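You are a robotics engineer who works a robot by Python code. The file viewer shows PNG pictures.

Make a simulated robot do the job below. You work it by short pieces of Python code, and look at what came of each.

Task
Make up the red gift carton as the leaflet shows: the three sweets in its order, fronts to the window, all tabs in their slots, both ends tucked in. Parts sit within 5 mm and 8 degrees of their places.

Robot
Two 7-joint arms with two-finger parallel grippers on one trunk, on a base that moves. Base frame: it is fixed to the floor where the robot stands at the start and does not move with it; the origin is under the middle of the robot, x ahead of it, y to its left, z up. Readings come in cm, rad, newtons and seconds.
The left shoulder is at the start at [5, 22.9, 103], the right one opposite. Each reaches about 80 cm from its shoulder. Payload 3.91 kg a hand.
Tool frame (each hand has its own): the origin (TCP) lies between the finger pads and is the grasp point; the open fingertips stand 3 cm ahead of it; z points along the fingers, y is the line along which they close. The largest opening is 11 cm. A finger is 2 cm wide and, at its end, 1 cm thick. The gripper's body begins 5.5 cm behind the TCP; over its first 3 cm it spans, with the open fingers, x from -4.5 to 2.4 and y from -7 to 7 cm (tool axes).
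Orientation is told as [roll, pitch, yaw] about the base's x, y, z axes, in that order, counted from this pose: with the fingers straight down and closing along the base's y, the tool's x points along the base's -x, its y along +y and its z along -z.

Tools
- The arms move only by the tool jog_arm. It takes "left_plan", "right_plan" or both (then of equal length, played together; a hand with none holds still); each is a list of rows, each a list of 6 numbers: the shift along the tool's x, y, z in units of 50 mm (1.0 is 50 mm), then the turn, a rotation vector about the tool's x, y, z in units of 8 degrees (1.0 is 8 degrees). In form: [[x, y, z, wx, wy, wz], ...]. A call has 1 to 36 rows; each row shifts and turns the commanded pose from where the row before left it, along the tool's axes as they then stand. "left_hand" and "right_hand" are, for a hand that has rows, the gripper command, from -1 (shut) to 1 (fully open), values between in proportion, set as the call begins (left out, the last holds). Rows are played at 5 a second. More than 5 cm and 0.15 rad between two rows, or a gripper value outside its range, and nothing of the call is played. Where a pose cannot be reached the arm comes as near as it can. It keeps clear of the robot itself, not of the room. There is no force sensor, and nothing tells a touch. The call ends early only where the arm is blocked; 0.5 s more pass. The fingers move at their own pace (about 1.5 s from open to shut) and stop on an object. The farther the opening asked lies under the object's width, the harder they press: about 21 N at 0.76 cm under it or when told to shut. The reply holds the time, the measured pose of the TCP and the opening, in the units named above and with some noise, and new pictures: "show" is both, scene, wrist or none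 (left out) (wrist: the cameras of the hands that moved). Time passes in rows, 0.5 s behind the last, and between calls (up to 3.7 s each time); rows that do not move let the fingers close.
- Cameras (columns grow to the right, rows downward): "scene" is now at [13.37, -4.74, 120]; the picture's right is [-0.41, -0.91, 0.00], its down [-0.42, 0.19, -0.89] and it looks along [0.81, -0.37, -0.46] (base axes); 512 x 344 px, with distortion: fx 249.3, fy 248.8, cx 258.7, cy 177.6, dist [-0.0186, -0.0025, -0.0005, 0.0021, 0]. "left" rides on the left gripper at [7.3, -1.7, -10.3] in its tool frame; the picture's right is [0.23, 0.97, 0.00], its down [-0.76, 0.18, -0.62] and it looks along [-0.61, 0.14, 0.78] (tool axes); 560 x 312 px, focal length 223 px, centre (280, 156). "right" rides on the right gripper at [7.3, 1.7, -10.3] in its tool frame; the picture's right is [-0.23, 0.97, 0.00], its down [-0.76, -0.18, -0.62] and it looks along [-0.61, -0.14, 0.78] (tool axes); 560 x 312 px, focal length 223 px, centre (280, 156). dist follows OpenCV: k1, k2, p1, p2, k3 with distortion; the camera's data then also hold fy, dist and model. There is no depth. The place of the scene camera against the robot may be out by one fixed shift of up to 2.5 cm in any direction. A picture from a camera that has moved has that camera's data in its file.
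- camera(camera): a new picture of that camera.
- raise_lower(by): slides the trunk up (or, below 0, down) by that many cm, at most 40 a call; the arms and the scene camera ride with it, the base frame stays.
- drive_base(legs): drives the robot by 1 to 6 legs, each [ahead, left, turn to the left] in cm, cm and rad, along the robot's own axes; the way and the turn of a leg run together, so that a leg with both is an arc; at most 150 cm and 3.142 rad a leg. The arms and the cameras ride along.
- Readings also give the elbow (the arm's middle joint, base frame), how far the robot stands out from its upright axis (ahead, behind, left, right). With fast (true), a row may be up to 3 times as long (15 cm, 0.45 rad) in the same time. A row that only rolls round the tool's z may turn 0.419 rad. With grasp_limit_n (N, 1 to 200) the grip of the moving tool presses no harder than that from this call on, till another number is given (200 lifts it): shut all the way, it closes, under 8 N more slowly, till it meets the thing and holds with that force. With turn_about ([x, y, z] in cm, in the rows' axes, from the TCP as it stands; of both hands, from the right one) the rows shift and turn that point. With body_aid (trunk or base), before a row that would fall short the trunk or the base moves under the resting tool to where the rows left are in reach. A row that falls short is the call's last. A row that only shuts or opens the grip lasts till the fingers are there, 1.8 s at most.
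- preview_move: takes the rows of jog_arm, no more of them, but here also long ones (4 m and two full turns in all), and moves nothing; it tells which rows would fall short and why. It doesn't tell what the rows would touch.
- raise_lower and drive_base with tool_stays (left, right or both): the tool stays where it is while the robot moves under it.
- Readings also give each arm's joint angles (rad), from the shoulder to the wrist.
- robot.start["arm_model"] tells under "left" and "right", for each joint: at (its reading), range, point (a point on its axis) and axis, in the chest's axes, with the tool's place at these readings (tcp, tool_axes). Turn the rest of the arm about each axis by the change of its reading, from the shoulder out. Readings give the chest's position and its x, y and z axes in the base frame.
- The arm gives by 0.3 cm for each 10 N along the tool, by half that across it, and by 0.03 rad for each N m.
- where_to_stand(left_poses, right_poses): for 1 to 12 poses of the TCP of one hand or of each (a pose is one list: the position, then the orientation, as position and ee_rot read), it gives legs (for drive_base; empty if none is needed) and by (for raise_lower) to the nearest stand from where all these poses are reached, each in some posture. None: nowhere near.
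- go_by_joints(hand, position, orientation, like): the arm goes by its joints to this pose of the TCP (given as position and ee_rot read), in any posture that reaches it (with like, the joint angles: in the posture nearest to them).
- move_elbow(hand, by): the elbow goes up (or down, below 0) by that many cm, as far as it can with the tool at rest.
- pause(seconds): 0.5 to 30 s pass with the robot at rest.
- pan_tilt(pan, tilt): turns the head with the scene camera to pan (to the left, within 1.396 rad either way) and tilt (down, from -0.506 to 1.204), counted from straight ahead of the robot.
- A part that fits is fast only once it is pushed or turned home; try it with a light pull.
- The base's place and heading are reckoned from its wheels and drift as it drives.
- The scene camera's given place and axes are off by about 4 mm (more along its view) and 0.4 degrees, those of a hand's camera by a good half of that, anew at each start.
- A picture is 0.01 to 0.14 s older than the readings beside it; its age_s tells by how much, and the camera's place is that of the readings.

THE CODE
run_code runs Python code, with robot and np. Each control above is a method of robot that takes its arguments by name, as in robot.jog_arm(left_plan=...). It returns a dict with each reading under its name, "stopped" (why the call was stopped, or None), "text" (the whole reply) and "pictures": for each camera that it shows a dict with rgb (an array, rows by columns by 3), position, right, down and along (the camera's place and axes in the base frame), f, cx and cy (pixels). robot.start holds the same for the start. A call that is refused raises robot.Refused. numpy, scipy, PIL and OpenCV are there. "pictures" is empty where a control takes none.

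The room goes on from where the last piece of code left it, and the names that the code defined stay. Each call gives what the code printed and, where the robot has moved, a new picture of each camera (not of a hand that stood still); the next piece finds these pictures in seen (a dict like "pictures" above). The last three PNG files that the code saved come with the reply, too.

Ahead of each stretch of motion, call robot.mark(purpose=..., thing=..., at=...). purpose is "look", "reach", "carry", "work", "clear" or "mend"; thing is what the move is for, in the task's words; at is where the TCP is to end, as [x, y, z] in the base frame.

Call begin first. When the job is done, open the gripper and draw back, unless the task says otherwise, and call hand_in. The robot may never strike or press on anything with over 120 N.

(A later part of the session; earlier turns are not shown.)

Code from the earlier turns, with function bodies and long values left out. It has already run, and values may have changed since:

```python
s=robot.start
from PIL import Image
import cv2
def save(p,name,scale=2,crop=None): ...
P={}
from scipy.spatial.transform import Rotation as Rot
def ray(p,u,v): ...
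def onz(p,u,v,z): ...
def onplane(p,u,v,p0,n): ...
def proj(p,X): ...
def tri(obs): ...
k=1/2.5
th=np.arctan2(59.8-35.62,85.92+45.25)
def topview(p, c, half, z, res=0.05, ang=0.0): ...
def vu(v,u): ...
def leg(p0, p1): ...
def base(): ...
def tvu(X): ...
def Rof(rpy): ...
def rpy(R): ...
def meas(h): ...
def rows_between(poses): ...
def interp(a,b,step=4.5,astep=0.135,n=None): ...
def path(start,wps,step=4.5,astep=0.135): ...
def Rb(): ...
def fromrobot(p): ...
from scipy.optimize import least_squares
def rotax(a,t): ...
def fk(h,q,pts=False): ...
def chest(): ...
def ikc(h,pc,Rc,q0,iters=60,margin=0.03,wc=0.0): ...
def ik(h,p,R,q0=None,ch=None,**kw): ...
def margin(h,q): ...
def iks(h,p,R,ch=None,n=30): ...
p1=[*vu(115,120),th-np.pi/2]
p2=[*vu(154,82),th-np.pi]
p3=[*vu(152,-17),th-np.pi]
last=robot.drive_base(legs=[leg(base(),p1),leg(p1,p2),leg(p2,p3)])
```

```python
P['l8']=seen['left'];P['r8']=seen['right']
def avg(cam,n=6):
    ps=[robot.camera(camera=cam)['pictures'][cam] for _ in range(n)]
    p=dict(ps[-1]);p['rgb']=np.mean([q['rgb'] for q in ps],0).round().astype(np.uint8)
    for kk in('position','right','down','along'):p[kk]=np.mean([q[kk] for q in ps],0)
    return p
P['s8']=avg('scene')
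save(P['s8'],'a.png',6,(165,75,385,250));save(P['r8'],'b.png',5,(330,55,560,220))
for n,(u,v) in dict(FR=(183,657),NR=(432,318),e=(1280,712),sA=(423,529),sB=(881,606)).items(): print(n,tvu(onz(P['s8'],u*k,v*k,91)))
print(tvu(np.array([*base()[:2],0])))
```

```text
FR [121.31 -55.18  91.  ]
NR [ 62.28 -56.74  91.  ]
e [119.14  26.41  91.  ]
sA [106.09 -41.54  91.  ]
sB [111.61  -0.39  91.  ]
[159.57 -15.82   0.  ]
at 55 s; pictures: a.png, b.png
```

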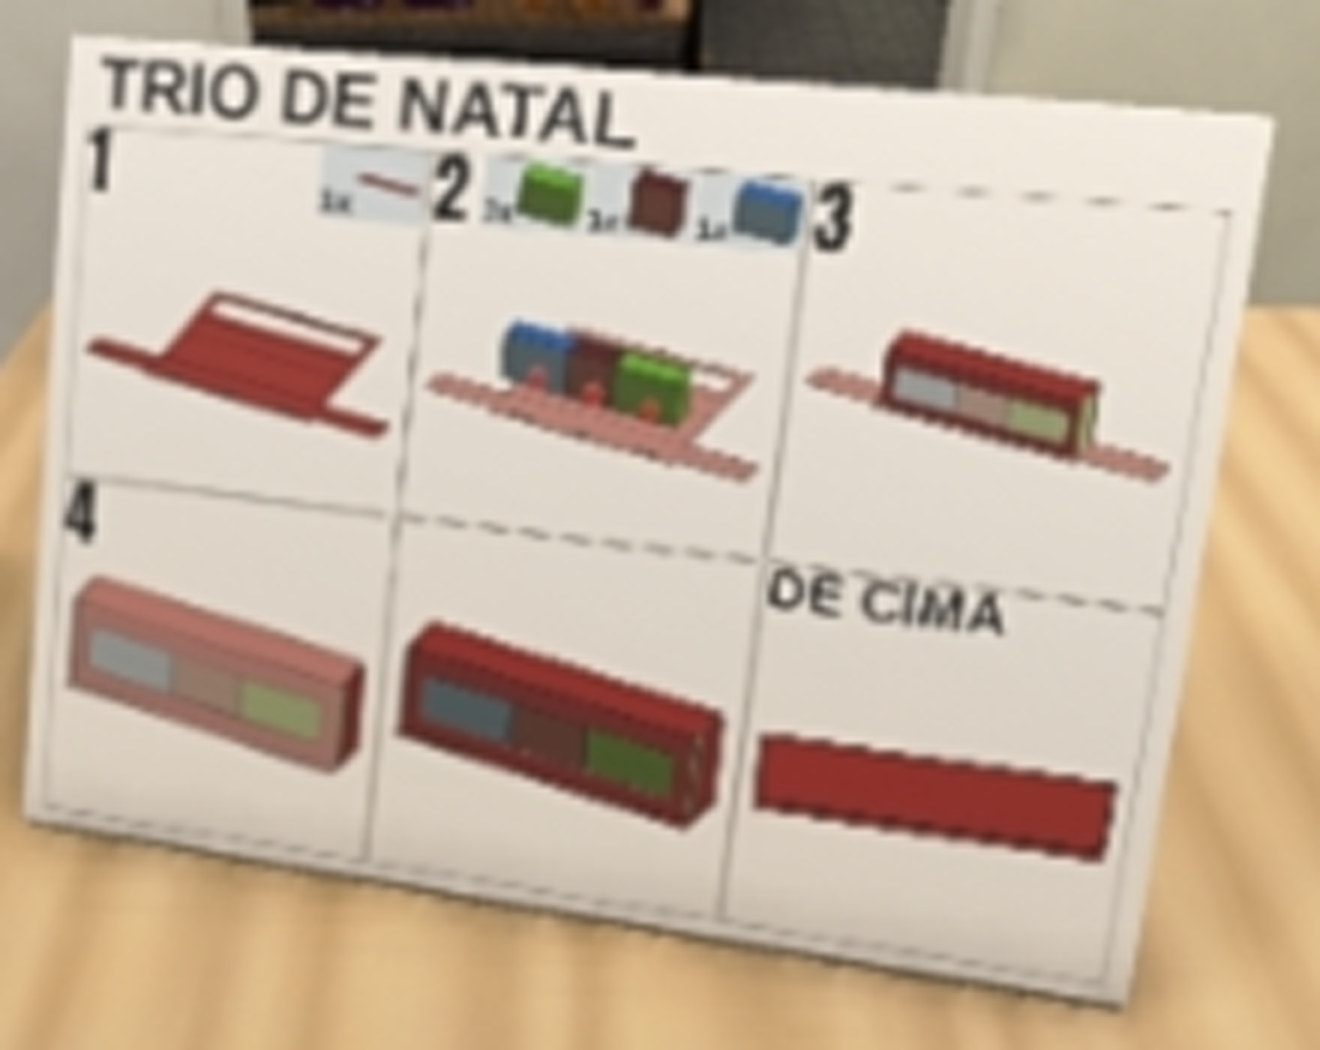

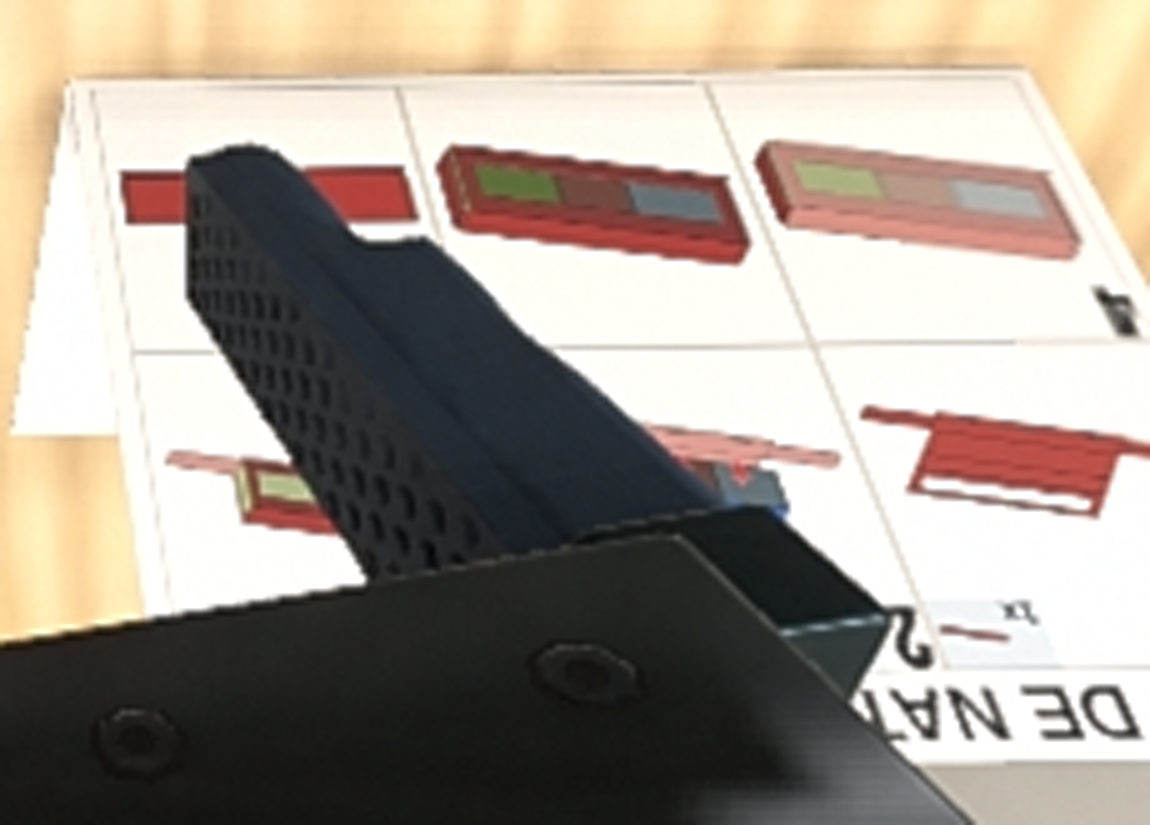

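```python
save(P['s0'],'a.png',7,(120,120,300,230));save(P['r3'],'b.png',8,(170,110,310,210));save(P['r6'],'c.png',8,(0,85,150,185))
```

```text
at 55 s; pictures: a.png, b.png, c.png
```

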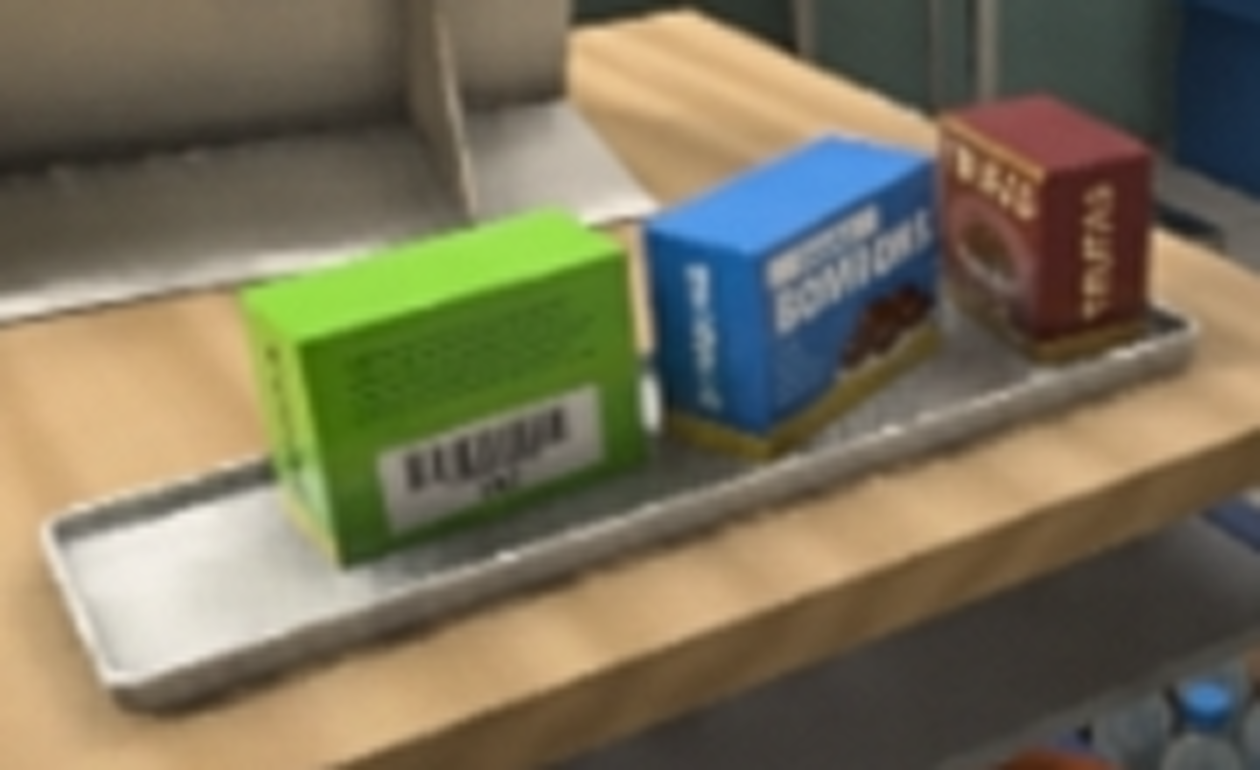

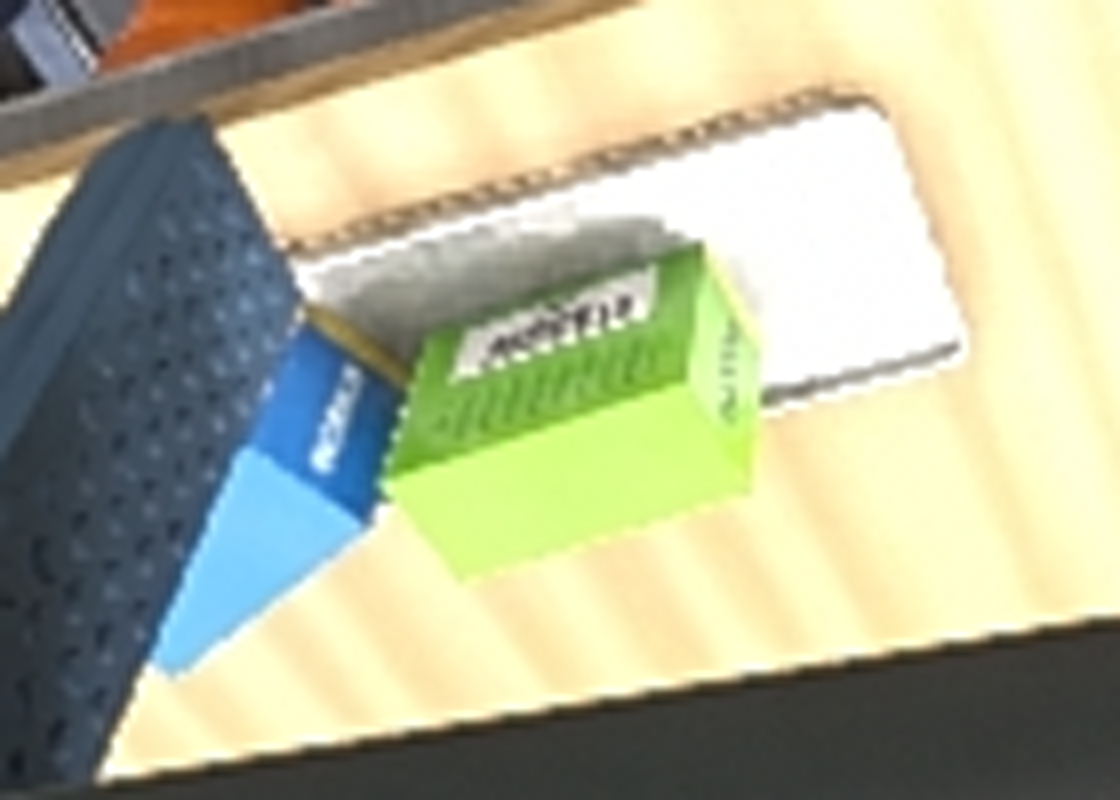

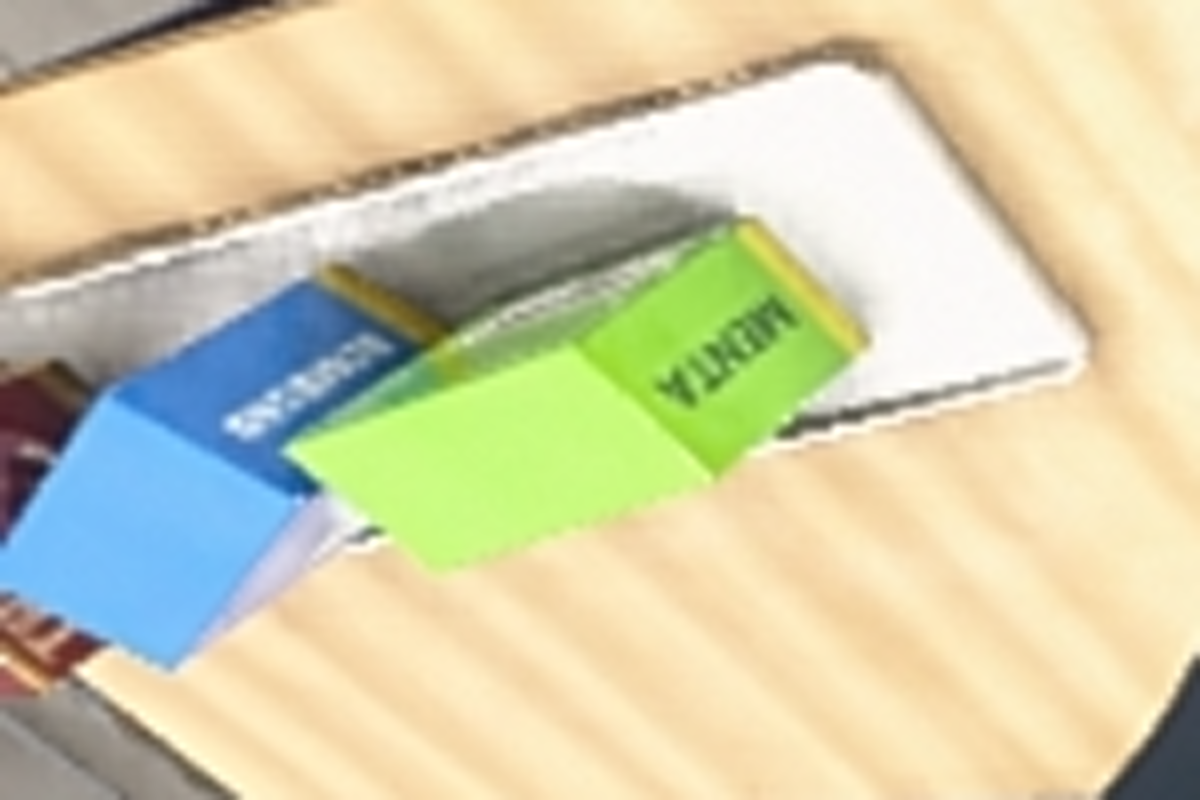

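```python
def cp(org,sc): return lambda u,v:(org[0]+(u+0.5)/sc-0.5,org[1]+(v+0.5)/sc-0.5)
def boxpt(par,c,z0):
    x,y,a,w,d,h=par  # a: direction of front normal; c=(right(-1/1 as seen from front), front(1)/back(-1), top 1/0)
    n=np.array([np.cos(a),np.sin(a),0]);r_=np.array([-np.sin(a),np.cos(a),0])
    return np.array([x,y,z0])+r_*c[0]*w/2+n*c[1]*d/2+np.array([0,0,h*c[2]])
def fitbox(obs,x0,z0):
    f=lambda par:np.concatenate([proj(p,boxpt(par,c,z0))[0]-uv for p,c,uv in obs])
    s_=least_squares(f,x0);return s_.x,np.abs(s_.fun).max()
A=cp((120,120),7);p=P['s0']
og=[(p,(1,-1,1),A(300,343)),(p,(1,1,1),A(243,290)),(p,(-1,1,1),A(556,205)),(p,(-1,-1,1),A(627,249)),(p,(1,-1,0),A(343,569)),(p,(-1,-1,0),A(649,459)),(p,(1,1,0),A(277,503))]
ob=[(p,(-1,1,1),A(755,253)),(p,(-1,-1,1),A(645,223)),(p,(1,-1,1),A(830,136)),(p,(1,1,1),A(938,158)),(p,(-1,1,0),A(768,459)),(p,(1,1,0),A(938,343)),(p,(-1,-1,0),A(666,430))]
orr=[(p,(1,1,1),A(1045,172)),(p,(-1,1,1),A(940,113)),(p,(-1,-1,1),A(1046,93)),(p,(1,-1,1),A(1152,147)),(p,(1,1,0),A(1036,362)),(p,(1,-1,0),A(1142,332))]
for n,o,x0 in(('green',og,[64,-12,0.2,11,5,8]),('blue',ob,[66,-22,3.8,11,5,8]),('red',orr,[68,-33,1.7,7,5,8])):
    print(n,fitbox(o,x0,91.3))
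B=cp((170,110),8);p=P['r3']
og2=[(p,(1,-1,1),B(688,380)),(p,(1,1,1),B(750,489)),(p,(-1,1,1),B(464,583)),(p,(-1,-1,1),B(383,480)),(p,(1,-1,0),B(703,239)),(p,(-1,-1,0),B(428,332))]
print(fitbox(og2,[64,-12,0.2,11,5,8],91.3))
C=cp((0,85),8);p=P['r6']
og3=[(p,(1,-1,1),C(573,341)),(p,(1,1,1),C(716,478)),(p,(-1,1,1),C(437,577)),(p,(-1,-1,1),C(282,450)),(p,(1,-1,0),C(750,213)),(p,(1,1,0),C(870,344))]
print(fitbox(og3,[64,-12,0.2,11,5,8],91.3))
```

```text
green (array([ 65.83, -10.22,   0.27,  10.72,   4.98,   7.6 ]), np.float64(0.8467100141898811))
blue (array([ 67.96, -22.81,   3.74,  10.69,   4.6 ,   7.58]), np.float64(0.38062456374930775))
red (array([ 70.18, -33.43,   1.67,   7.49,   4.81,   7.58]), np.float64(0.441912404918412))
(array([64.83, -9.56,  0.27, 10.69,  4.91,  7.63]), np.float64(0.44929598088921807))
(array([65.46, -9.57,  0.29, 11.12,  4.85,  7.48]), np.float64(0.2845887915359526))
at 55 s; pictures: none, as the robot has not moved
```

```python
p=P['s8'];D=cp((165,75),6)
BL=onz(p,*D(24,824),91.2);BR=onz(p,*D(1130,1008),91.2)
ex=(BR-BL)/np.linalg.norm(BR-BL)
TL=onplane(p,*D(73,36),BL,ex);TR=onplane(p,*D(1274,118),BR,ex)
print(BL,BR,TL,TR,np.linalg.norm(BR-BL))
# top corners: fit lean and length
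def f(x):
    up=np.array([0,0,1.])*np.cos(x[0])+np.cross([0,0,1.],ex)*np.sin(x[0])
    return np.r_[proj(p,BL+up*x[1])[0]-D(73,36),proj(p,BR+up*x[1])[0]-D(1274,118)]
s_=least_squares(f,[0.4,29]);print(s_.x,s_.fun)
up=np.array([0,0,1.])*np.cos(s_.x[0])+np.cross([0,0,1.],ex)*np.sin(s_.x[0]);nl=np.cross(ex,up)
Cc=onplane(p,*D(575,570),BL,nl);print(Cc,nl)
def camframe(h):
    p_=P['l0' if h=='left' else 'r0'];pt=np.array(s[h+'_position']);R=Rof(s[h+'_ee_rot'])
    return R.T@(np.array(p_['position'])-pt), R.T@np.array([p_['right'],p_['down'],p_['along']]).T
CAM={h:camframe(h) for h in('left','right')};print(CAM)
def fakecam(h,pt,R):
    o,A_=CAM[h];M=R@A_;return dict(position=pt+R@o,right=M[:,0],down=M[:,1],along=M[:,2],f=222.6,cx=280.,cy=156.)
hz=-nl.copy();hz[2]=0;hz/=np.linalg.norm(hz);yaw=np.arctan2(hz[1],hz[0])
R=Rof([0,-0.62,yaw-0.1]);o,A_=CAM['left']
d=R@A_@np.array([0,(105-156)/222.6,1]);d/=np.linalg.norm(d)
pt=Cc-21*d-R@o
print(pt,Rb().T@(pt-fromrobot([0,0,0])),'view',d@nl)
for yy in(-6.5,6.5):print('tip dist',(pt+R@[0,yy,3]-BL)@nl)
print(proj(fakecam('left',pt,R),[onplane(p,*D(*uv),BL,nl) for uv in[(430,380),(760,470),(400,730),(720,715),(600,320),(680,830)]]))
print(ik('left',pt,R,wc=0.3))
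ps=path(meas('left'),[(pt,R)]);print(len(ps),robot.preview_move(left_plan=rows_between(ps))['text'])
```

```text
[112.16 -21.55  91.2 ] [110.03  19.91  91.2 ] [ 97.2  -22.32 116.96] [ 94.7   19.12 116.8 ] 41.5119624145341
[ 0.53 29.79] [ 0.21  0.15  0.41 -0.05]
[104.73  -1.26 102.1 ] [0.86 0.04 0.51]
{'left': (array([  7.07,  -1.77, -10.35]), array([[ 0.23, -0.76, -0.61],
       [ 0.97,  0.18,  0.14],
       [ 0.  , -0.62,  0.78]])), 'right': (array([  7.19,   1.8 , -10.11]), array([[-0.23, -0.76, -0.61],
       [ 0.97, -0.18, -0.14],
       [ 0.  , -0.62,  0.78]]))}
[111.18  -1.31 108.03] [ 50.76   1.3  108.03] view -0.9997542611997431
tip dist 6.385251116854416
tip dist 5.265230903819165
[[329.36 176.83]
 [210.35 139.81]
 [359.4   37.23]
 [222.55  41.7 ]
 [267.15 192.89]
 [238.82 -14.02]]
(array([-1.12,  2.54,  1.26,  2.  , -1.84,  1.01, -1.94]), np.float64(4.727302034829253), np.float64(0.08352516867453535))
13 left hand would fall short: row 11, 12 (row 11: joint 1, 2 at its end (1 is at the shoulder); short by 2.6 cm and 0.087 rad; another posture of the arm reaches the last pose; with body_aid the robot looks for a place from which the rows are in reach)
at 55 s; pictures: scene
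```

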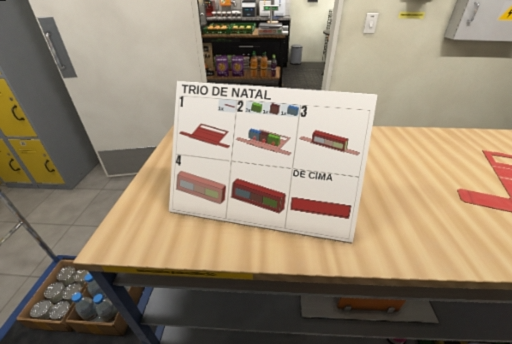

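```python
Cc=onplane(p,*D(575,620),BL,nl)
for dy in(-0.1,-0.35):
    R=Rof([0,-0.62,yaw+dy]);d=R@A_@np.array([0,(100-156)/222.6,1]);d/=np.linalg.norm(d);pt=Cc-22*d-R@o
    print(dy,pt,[(pt+R@[0,yy,3]-BL)@nl for yy in(-6.5,6.5)])
    print(proj(fakecam('left',pt,R),[onplane(p,*D(*uv),BL,nl) for uv in[(430,380),(760,470),(400,730),(720,715),(600,320),(680,830)]]).round().tolist())
    for q in iks('left',pt,R): print('  ',q,margin('left',q).min().round(2),fk('left',q,True)[2][3])
    ps=path(meas('left'),[(pt,R)]);print(len(ps),robot.preview_move(left_plan=rows_between(ps))['text'])
```

```text
-0.1 [112.72  -1.09 107.38] [np.float64(7.389932519469953), np.float64(6.269912306434702)]
[[326.0, 186.0], [214.0, 151.0], [353.0, 56.0], [225.0, 60.0], [267.0, 201.0], [241.0, 9.0]]
   [ 2.03  0.41 -1.92  1.91 -1.84  1.06 -1.82] 0.6 [31.47 33.4  12.4 ]
   [ 1.76  0.45 -1.61  1.91 -1.98  1.31 -1.92] 0.6 [33.24 34.73  5.23]
   [ 1.51  0.43 -1.34  1.91  1.02 -1.51  1.12] 0.49 [33.91 34.2  -1.24]
13 left hand would fall short: row 11, 12 (row 11: joint 1, 2 at its end (1 is at the shoulder); short by 1.9 cm and 0.052 rad; another posture of the arm reaches the last pose; with body_aid the robot looks for a place from which the rows are in reach)
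-0.35 [112.48  -2.85 107.38] [np.float64(8.5524273175674), np.float64(4.705494213853181)]
[[338.0, 184.0], [225.0, 156.0], [351.0, 43.0], [226.0, 70.0], [279.0, 202.0], [234.0, 20.0]]
   [ 1.91  0.55 -1.8   1.92 -1.8   1.01 -2.22] 0.6 [30.98 37.56  8.65]
   [ 1.59  0.57 -1.43  1.92 -1.95  1.27 -2.31] 0.6 [32.2  37.87  0.78]
   [ 1.73  0.57 -1.6   1.92  1.26 -1.16  0.88] 0.6 [31.77 38.05  4.34]
   [ 1.32  0.49 -1.11  1.92  1.04 -1.5   0.72] 0.51 [32.47 36.03 -6.17]
14 left hand would fall short: row 13 (row 13: joint 1, 2 at its end (1 is at the shoulder); short by 1.8 cm and 0.07 rad; another posture of the arm reaches the last pose; with body_aid the robot looks for a place from which the rows are in reach)
at 55 s; pictures: scene
```

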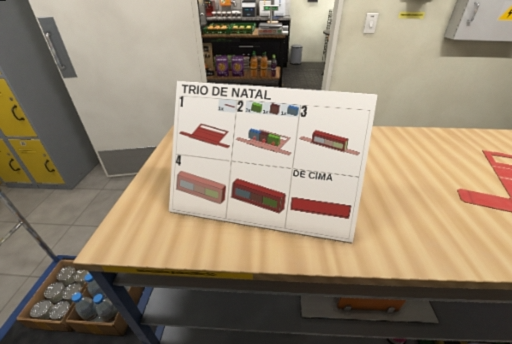

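```python
R=Rof([0,-0.58,yaw-0.42]);d=R@A_@np.array([0,(100-156)/222.6,1]);d/=np.linalg.norm(d);pt=Cc-23.5*d-R@o-ex*1.5
print(pt,[(pt+R@[0,yy,3]-BL)@nl for yy in(-6.5,6.5)])
ps=path(meas('left'),[(pt,R)]);pv=robot.preview_move(left_plan=rows_between(ps))['text'];print(pv)
print(min(((a+b@[0,yy,3]-BL)@nl) for a,b in ps for yy in(-6.5,6.5)))
if 'fall short' not in pv or 'no row' in pv:
    robot.mark(purpose='look',thing='leaflet',at=pt.tolist())
    last=robot.jog_arm(left_plan=rows_between(ps));print(last['text'])
    P['l9']=avg('left');save(P['l9']['rgb'][::-1,::-1],'a.png',4,(120,90,440,312))
```

```text
[113.37  -5.04 108.47] [np.float64(10.221765852025385), np.float64(5.647145801519072)]
every row is in reach
5.647145801519072
clock: 58.6
left_position: [113.54, -5.0, 108.17]
left_ee_rot: [0.0, -0.582, 2.771]
left_grip_width: 10.99
left_joint angles: [-1.025, 2.56, 1.124, 1.929, -1.581, 0.845, -2.386]
left_elbow: [142.63, -31.06, 131.35]
right_position: [116.92, 35.0, 130.97]
right_ee_rot: [0.0, 0.001, -2.876]
right_grip_width: 10.99
right_joint angles: [-0.154, 2.354, 0.648, 1.6, -0.745, 1.854, -2.658]
right_elbow: [138.74, 53.11, 140.22]
left joints allow a turn about the tool's z of: [0.524, -5.411]
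trunk travel left (down, up): [-39.9, 10.4]
robot x, y, heading: [159.79, 13.38, -2.874]
stands out: [55.2, 29.5, 45.2, 51.4]
chest position: [159.76, 13.44, 117.86]
chest axes: [[-0.9656, -0.2601, 0.0], [0.2601, -0.9656, 0.0], [0.0, 0.0, 1.0]]
head pan, tilt: [0.002, 0.651]
at 59 s; pictures: scene, left, a.png
```

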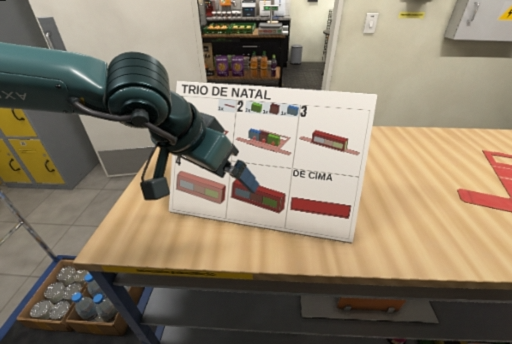

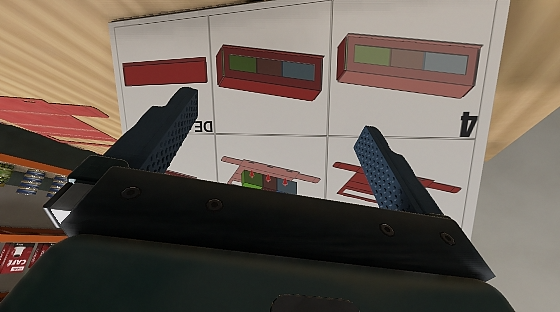

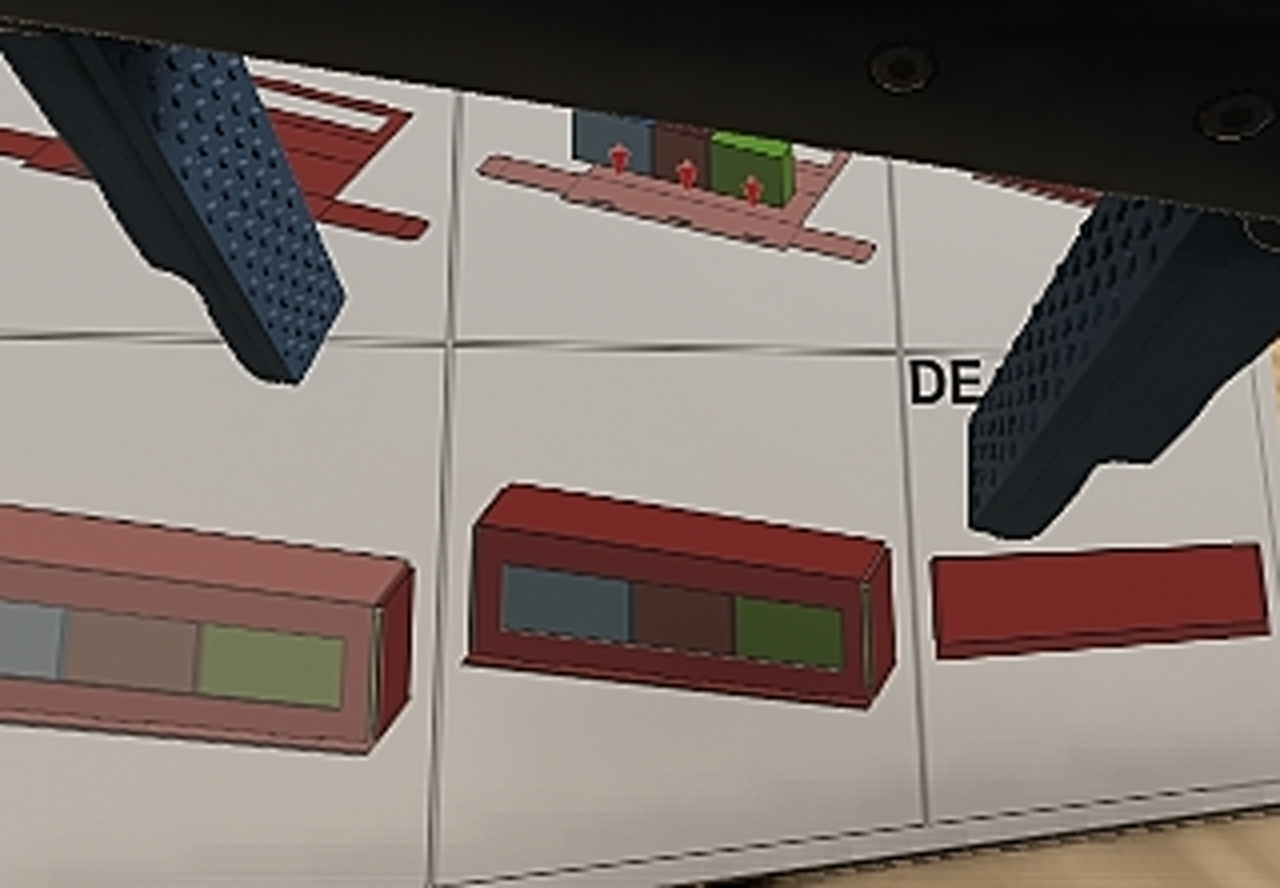

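```python
def planeview(p,c,ex,ey,hw,hh,res):
    nx,ny=int(2*hw/res),int(2*hh/res);jj,ii=np.meshgrid(np.arange(nx),np.arange(ny))
    X=np.array(c)+(jj[...,None]*res-hw)*ex+(hh-ii[...,None]*res)*ey
    uv=proj(p,X.reshape(-1,3)).reshape(ny,nx,2).astype(np.float32)
    return cv2.remap(np.ascontiguousarray(p['rgb']),uv[...,0],uv[...,1],cv2.INTER_CUBIC)
def gain(im,g): return np.clip(im*float(g),0,255).astype(np.uint8)
Image.fromarray(gain(planeview(P['l9'],BL+ex*7.5+up*7,ex,up,7.5,4.5,0.011),1.4)).save('a.png')
Image.fromarray(gain(planeview(P['l9'],BL+ex*21+up*7,ex,up,7.5,4.5,0.011),1.4)).save('b.png')
Image.fromarray(gain(planeview(P['l9'],BL+ex*21+up*18,ex,up,7.5,4.5,0.011),1.4)).save('c.png')
P['s9']=avg('scene')
```

```text
at 59 s; pictures: a.png, b.png, c.png
```

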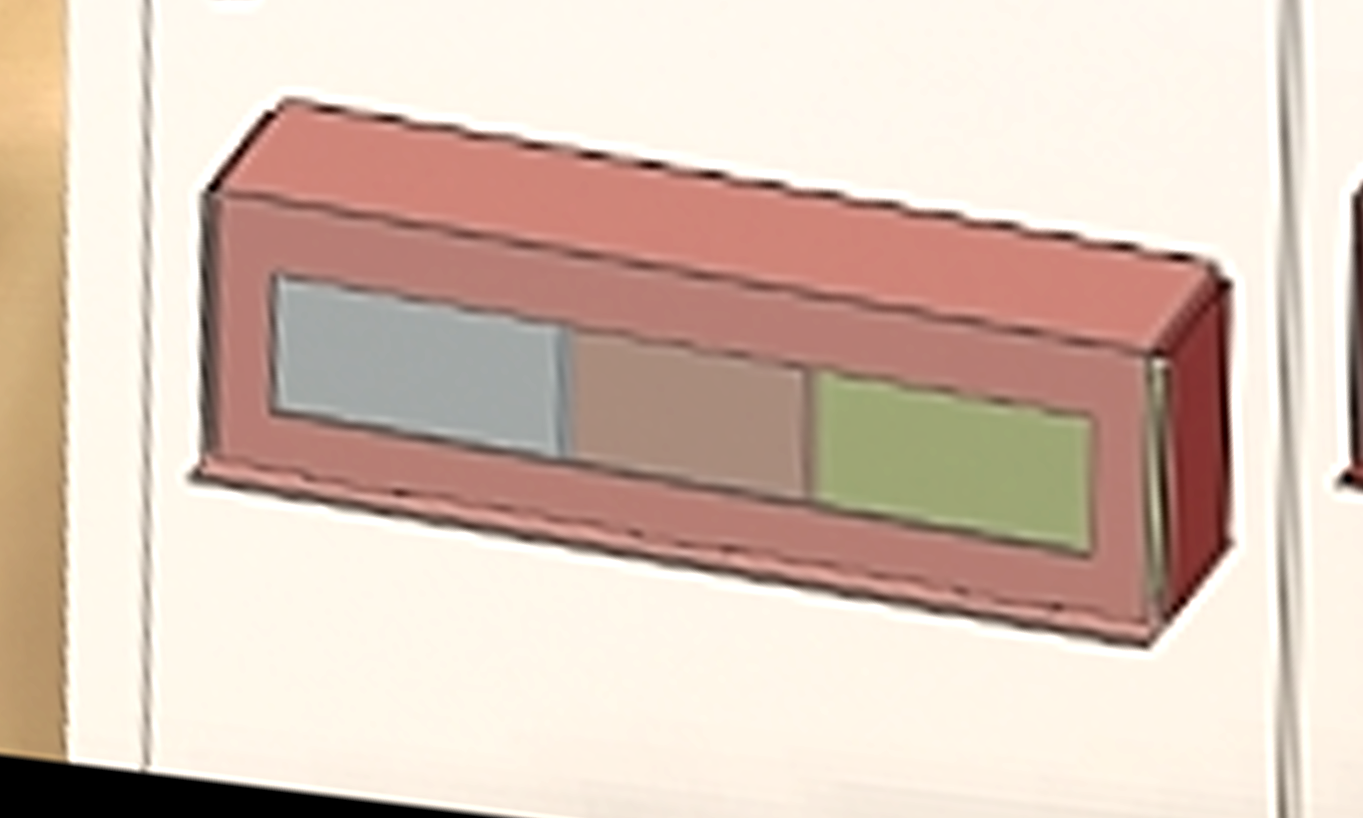

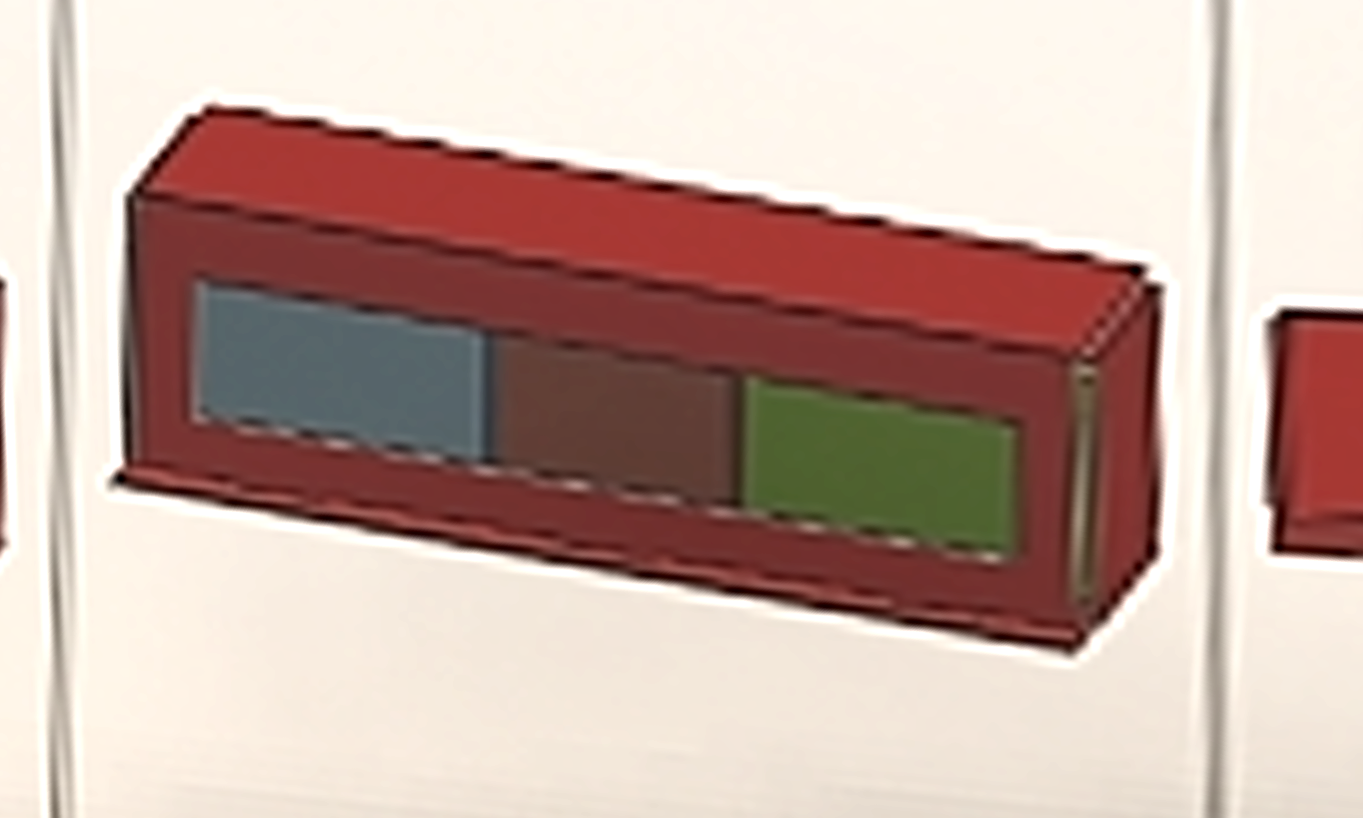

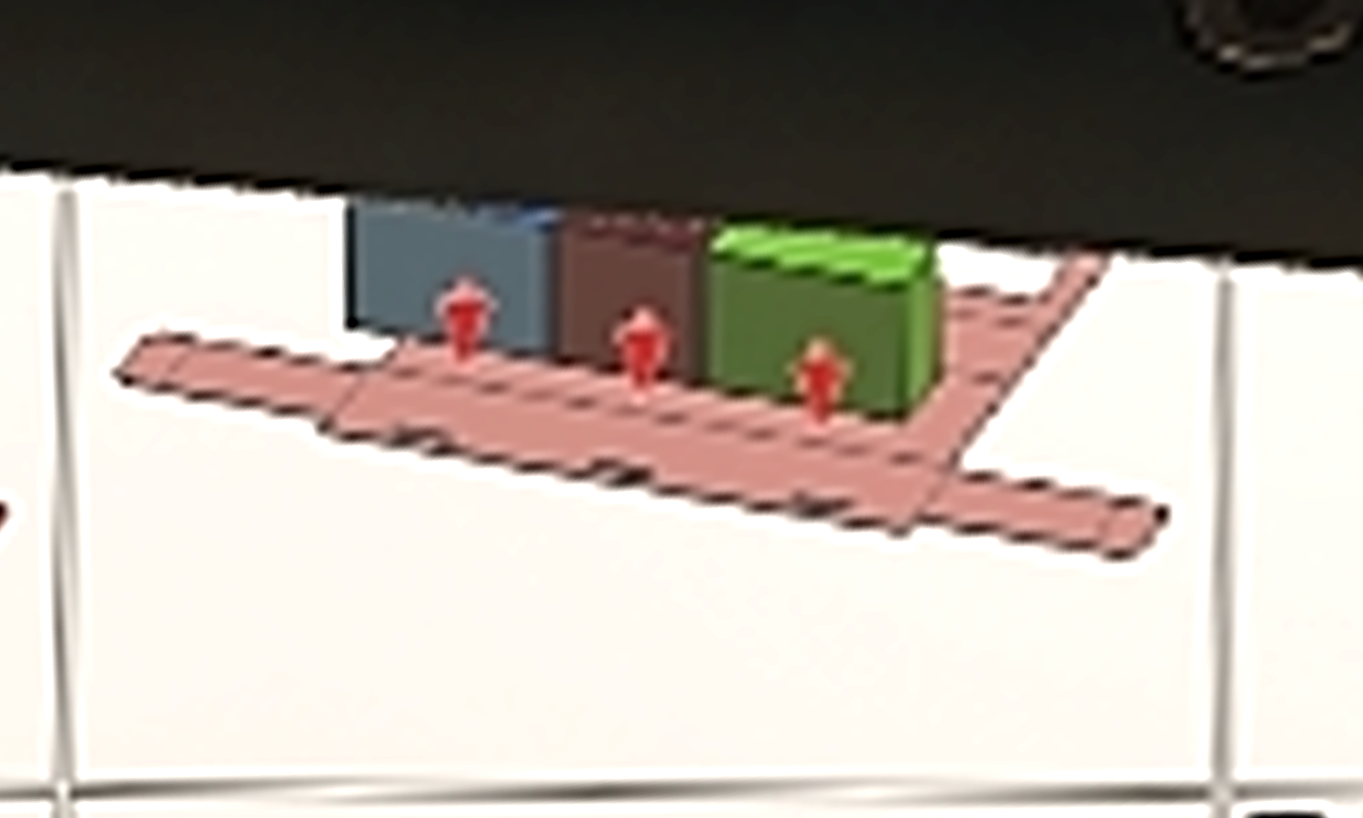

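```python
save(gain(P['l9']['rgb'],1.2)[::-1,::-1],'a.png',10,(430,150,560,230));save(P['r8'],'b.png',5,(0,90,250,230));save(P['s6'],'c.png',7,(190,125,380,230))
```

```text
at 59 s; pictures: a.png, b.png, c.png
```

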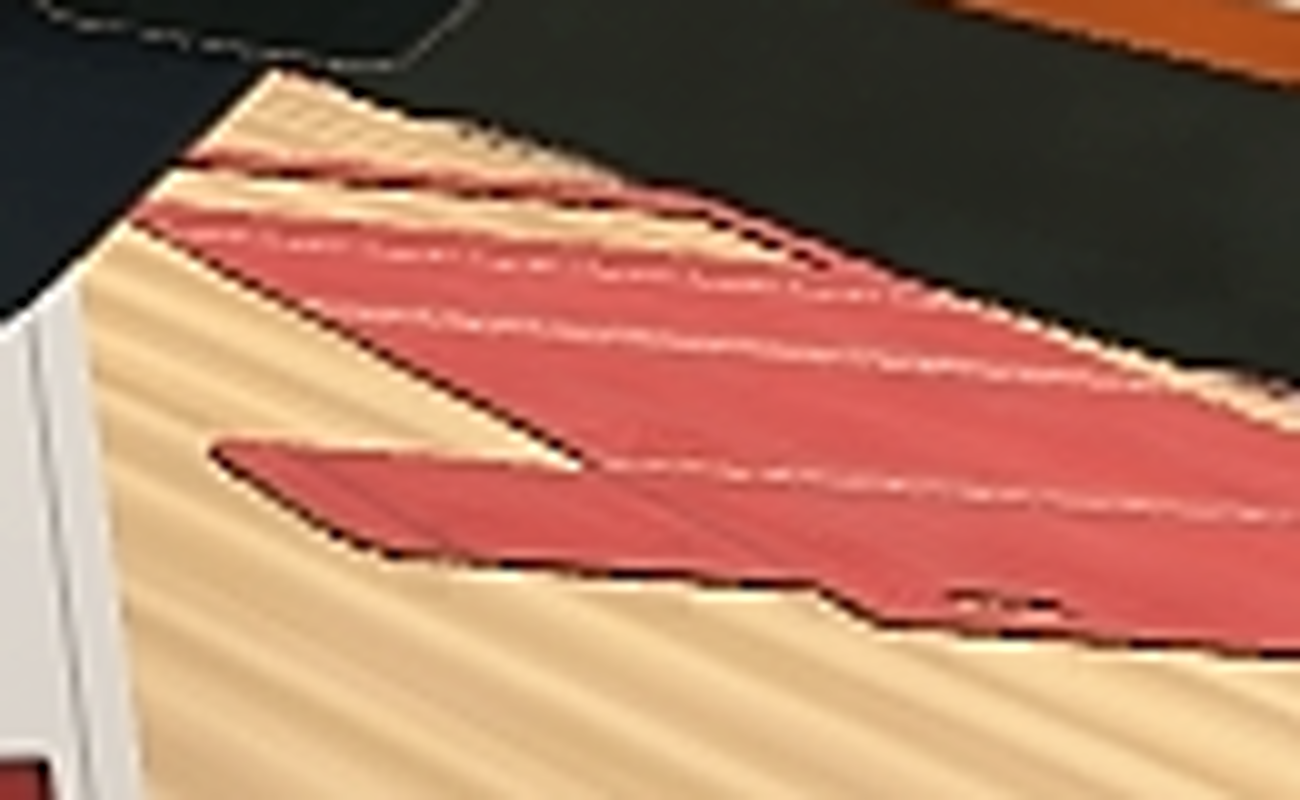

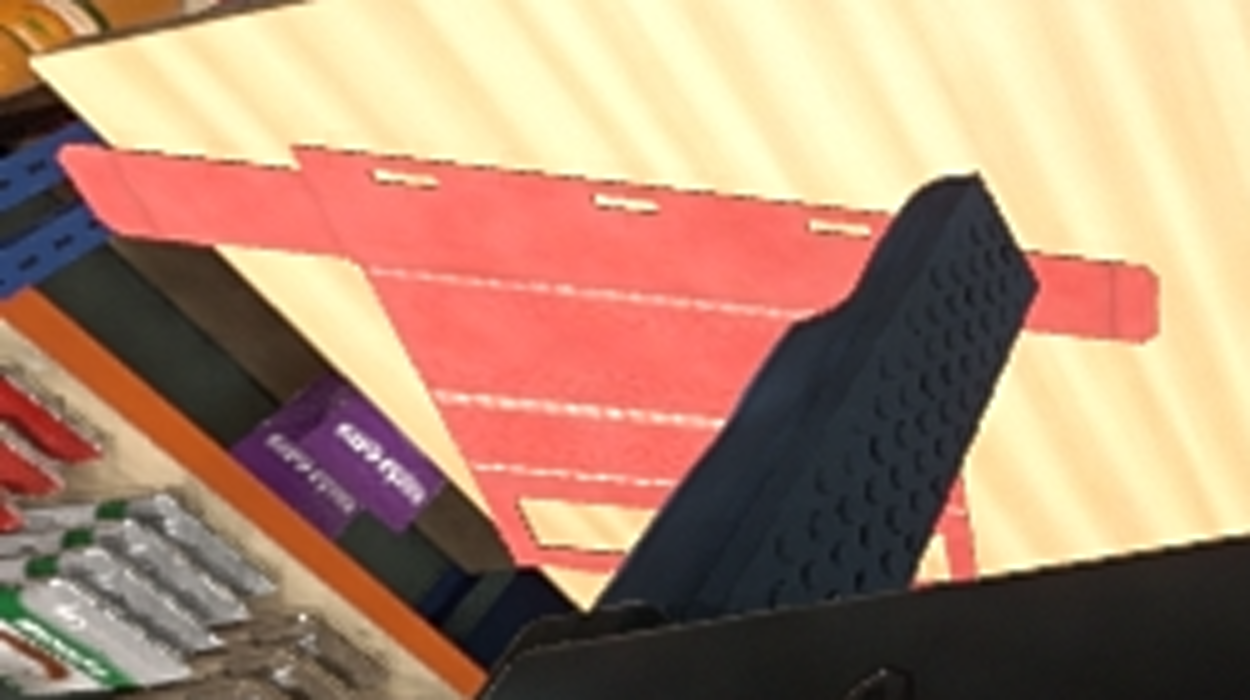

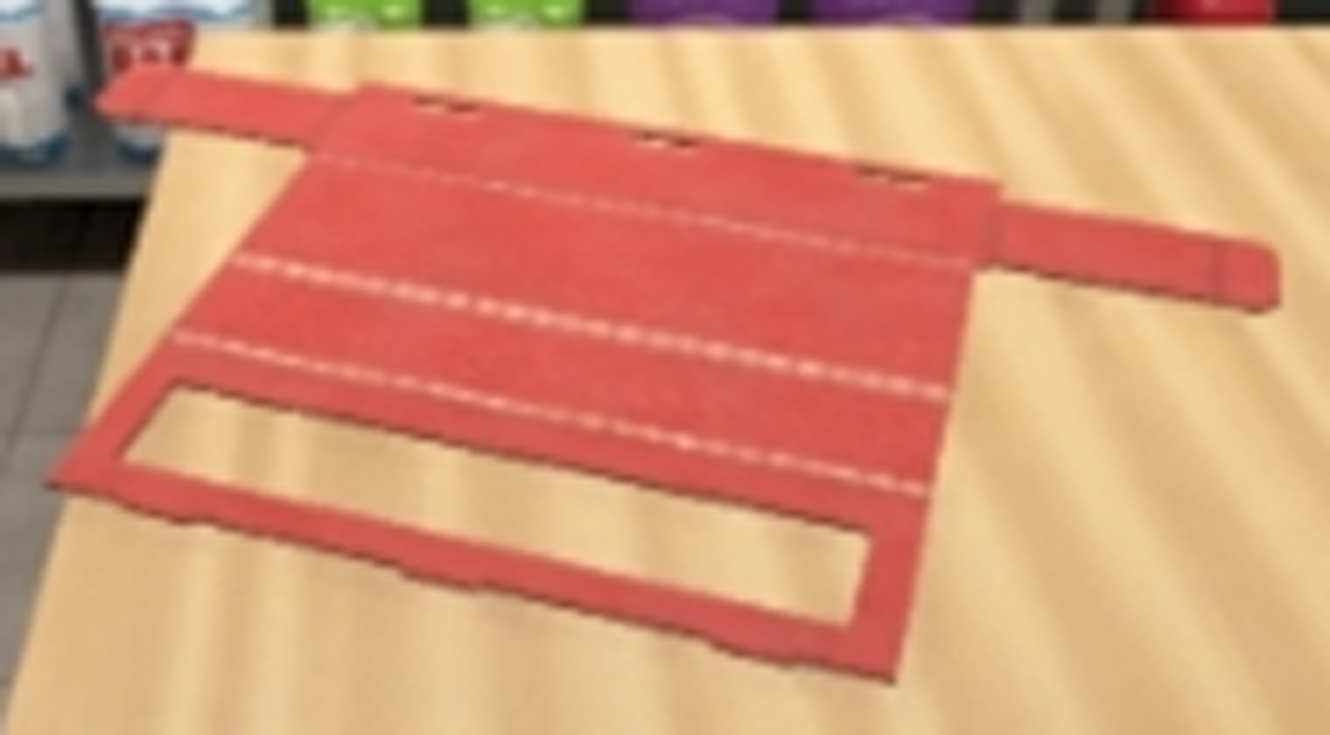

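```python
G=dict(L=30.8,Lb=31.5,wb=7.4,hb=9.3,wt=5.9,hf=9.3,wx=13.2,w0=2.4,w1=7.2,fl=9.0,tl=2.6,fy0=-0.5,fy1=-5.9,a1=0,a2=0,a3=0.1,bp=0,bm=0,cp=0,cm=0,sy=-6.1,sw=0.6,sl=3.2,sx=10.7,tab=0.3,ch=0.7)
def chain(g):
    a=np.cumsum([g['a1'],g['a2'],g['a3']]);d=[np.array([0,np.cos(t),np.sin(t)]) for t in a]
    h0=np.zeros(3);h1=h0+d[0]*g['hb'];h2=h1+d[1]*g['wt'];return h0,h1,h2,d
def mpt(g,n,sg):
    X=np.array([sg*1.,0,0]);h0,h1,h2,d=chain(g);L=g['L']/2
    b=g['bp'] if sg>0 else g['bm'];c=b+(g['cp'] if sg>0 else g['cm'])
    f1=X*np.cos(b)+[0,0,np.sin(b)];f2=X*np.cos(c)+[0,0,np.sin(c)];Y=np.array([0,1.,0]);r_=X*g['Lb']/2
    return {'bf':r_-Y*g['wb'],'h0':X*L,'h1':h1+X*L,'h2':h2+X*L,'fe':h2+d[2]*g['hf']+X*L,
     'w0':h2+d[2]*g['w0']+X*g['wx'],'w1':h2+d[2]*g['w1']+X*g['wx'],
     'rf':r_+Y*g['fy1'],'rb':r_+Y*g['fy0'],'tf':r_+f1*g['fl']+Y*g['fy1'],'tb':r_+f1*g['fl']+Y*g['fy0'],
     'cf':r_+f1*g['fl']+f2*(g['tl']-g['ch'])+Y*g['fy1'],'cb':r_+f1*g['fl']+f2*(g['tl']-g['ch'])+Y*g['fy0'],
     'ef':r_+f1*g['fl']+f2*g['tl']+Y*(g['fy1']+g['ch']),'eb':r_+f1*g['fl']+f2*g['tl']+Y*(g['fy0']-g['ch'])}[n]
def Rz(a): return Rot.from_euler('z',a).as_matrix()
def W(pose,X): return np.array(pose[:3])+np.asarray(X)@Rz(pose[3]).T
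save(P['s7'],'a.png',6,(140,130,360,300))
E=cp((190,125),7);F=cp((320,0),5);H=cp((0,90),5)
o6=[('bf',1,E(360,84)),('bf',-1,E(1001,182)),('h0',1,E(307,151)),('h0',-1,E(976,264)),('h1',1,E(232,257)),('h1',-1,E(947,393)),('h2',1,E(167,336)),('h2',-1,E(929,491)),('fe',1,E(44,484)),('fe',-1,E(896,684)),('w0',1,E(178,379)),('w0',-1,E(872,534)),('w1',1,E(118,461)),('w1',-1,E(851,626)),('rf',-1,E(1000,203)),('tf',-1,E(1216,238)),('tb',-1,E(1222,304))]
o7r=[('fe',1,F(261,59)),('fe',-1,F(51,720)),('h2',1,F(496,101)),('h2',-1,F(217,737)),('h1',1,F(638,123)),('h0',1,F(861,152)),('bf',1,F(1044,166)),('w1',1,F(288,122)),('w1',-1,F(95,697)),('w0',1,F(409,140)),('w0',-1,F(183,708)),('rf',1,F(1015,161)),('rb',1,F(889,138))]
o8r=[('bf',1,H(291,145)),('rf',1,H(301,169)),('h0',1,H(361,266)),('h1',1,H(432,395)),('h2',1,H(470,464)),('w0',1,H(517,497)),('w1',1,H(539,546)),('tf',1,H(113,149)),('tb',1,H(160,238)),('tf',-1,H(1112,262)),('tb',-1,H(1117,340)),('h2',-1,H(965,513))]
```

```text
at 59 s; pictures: a.png
```

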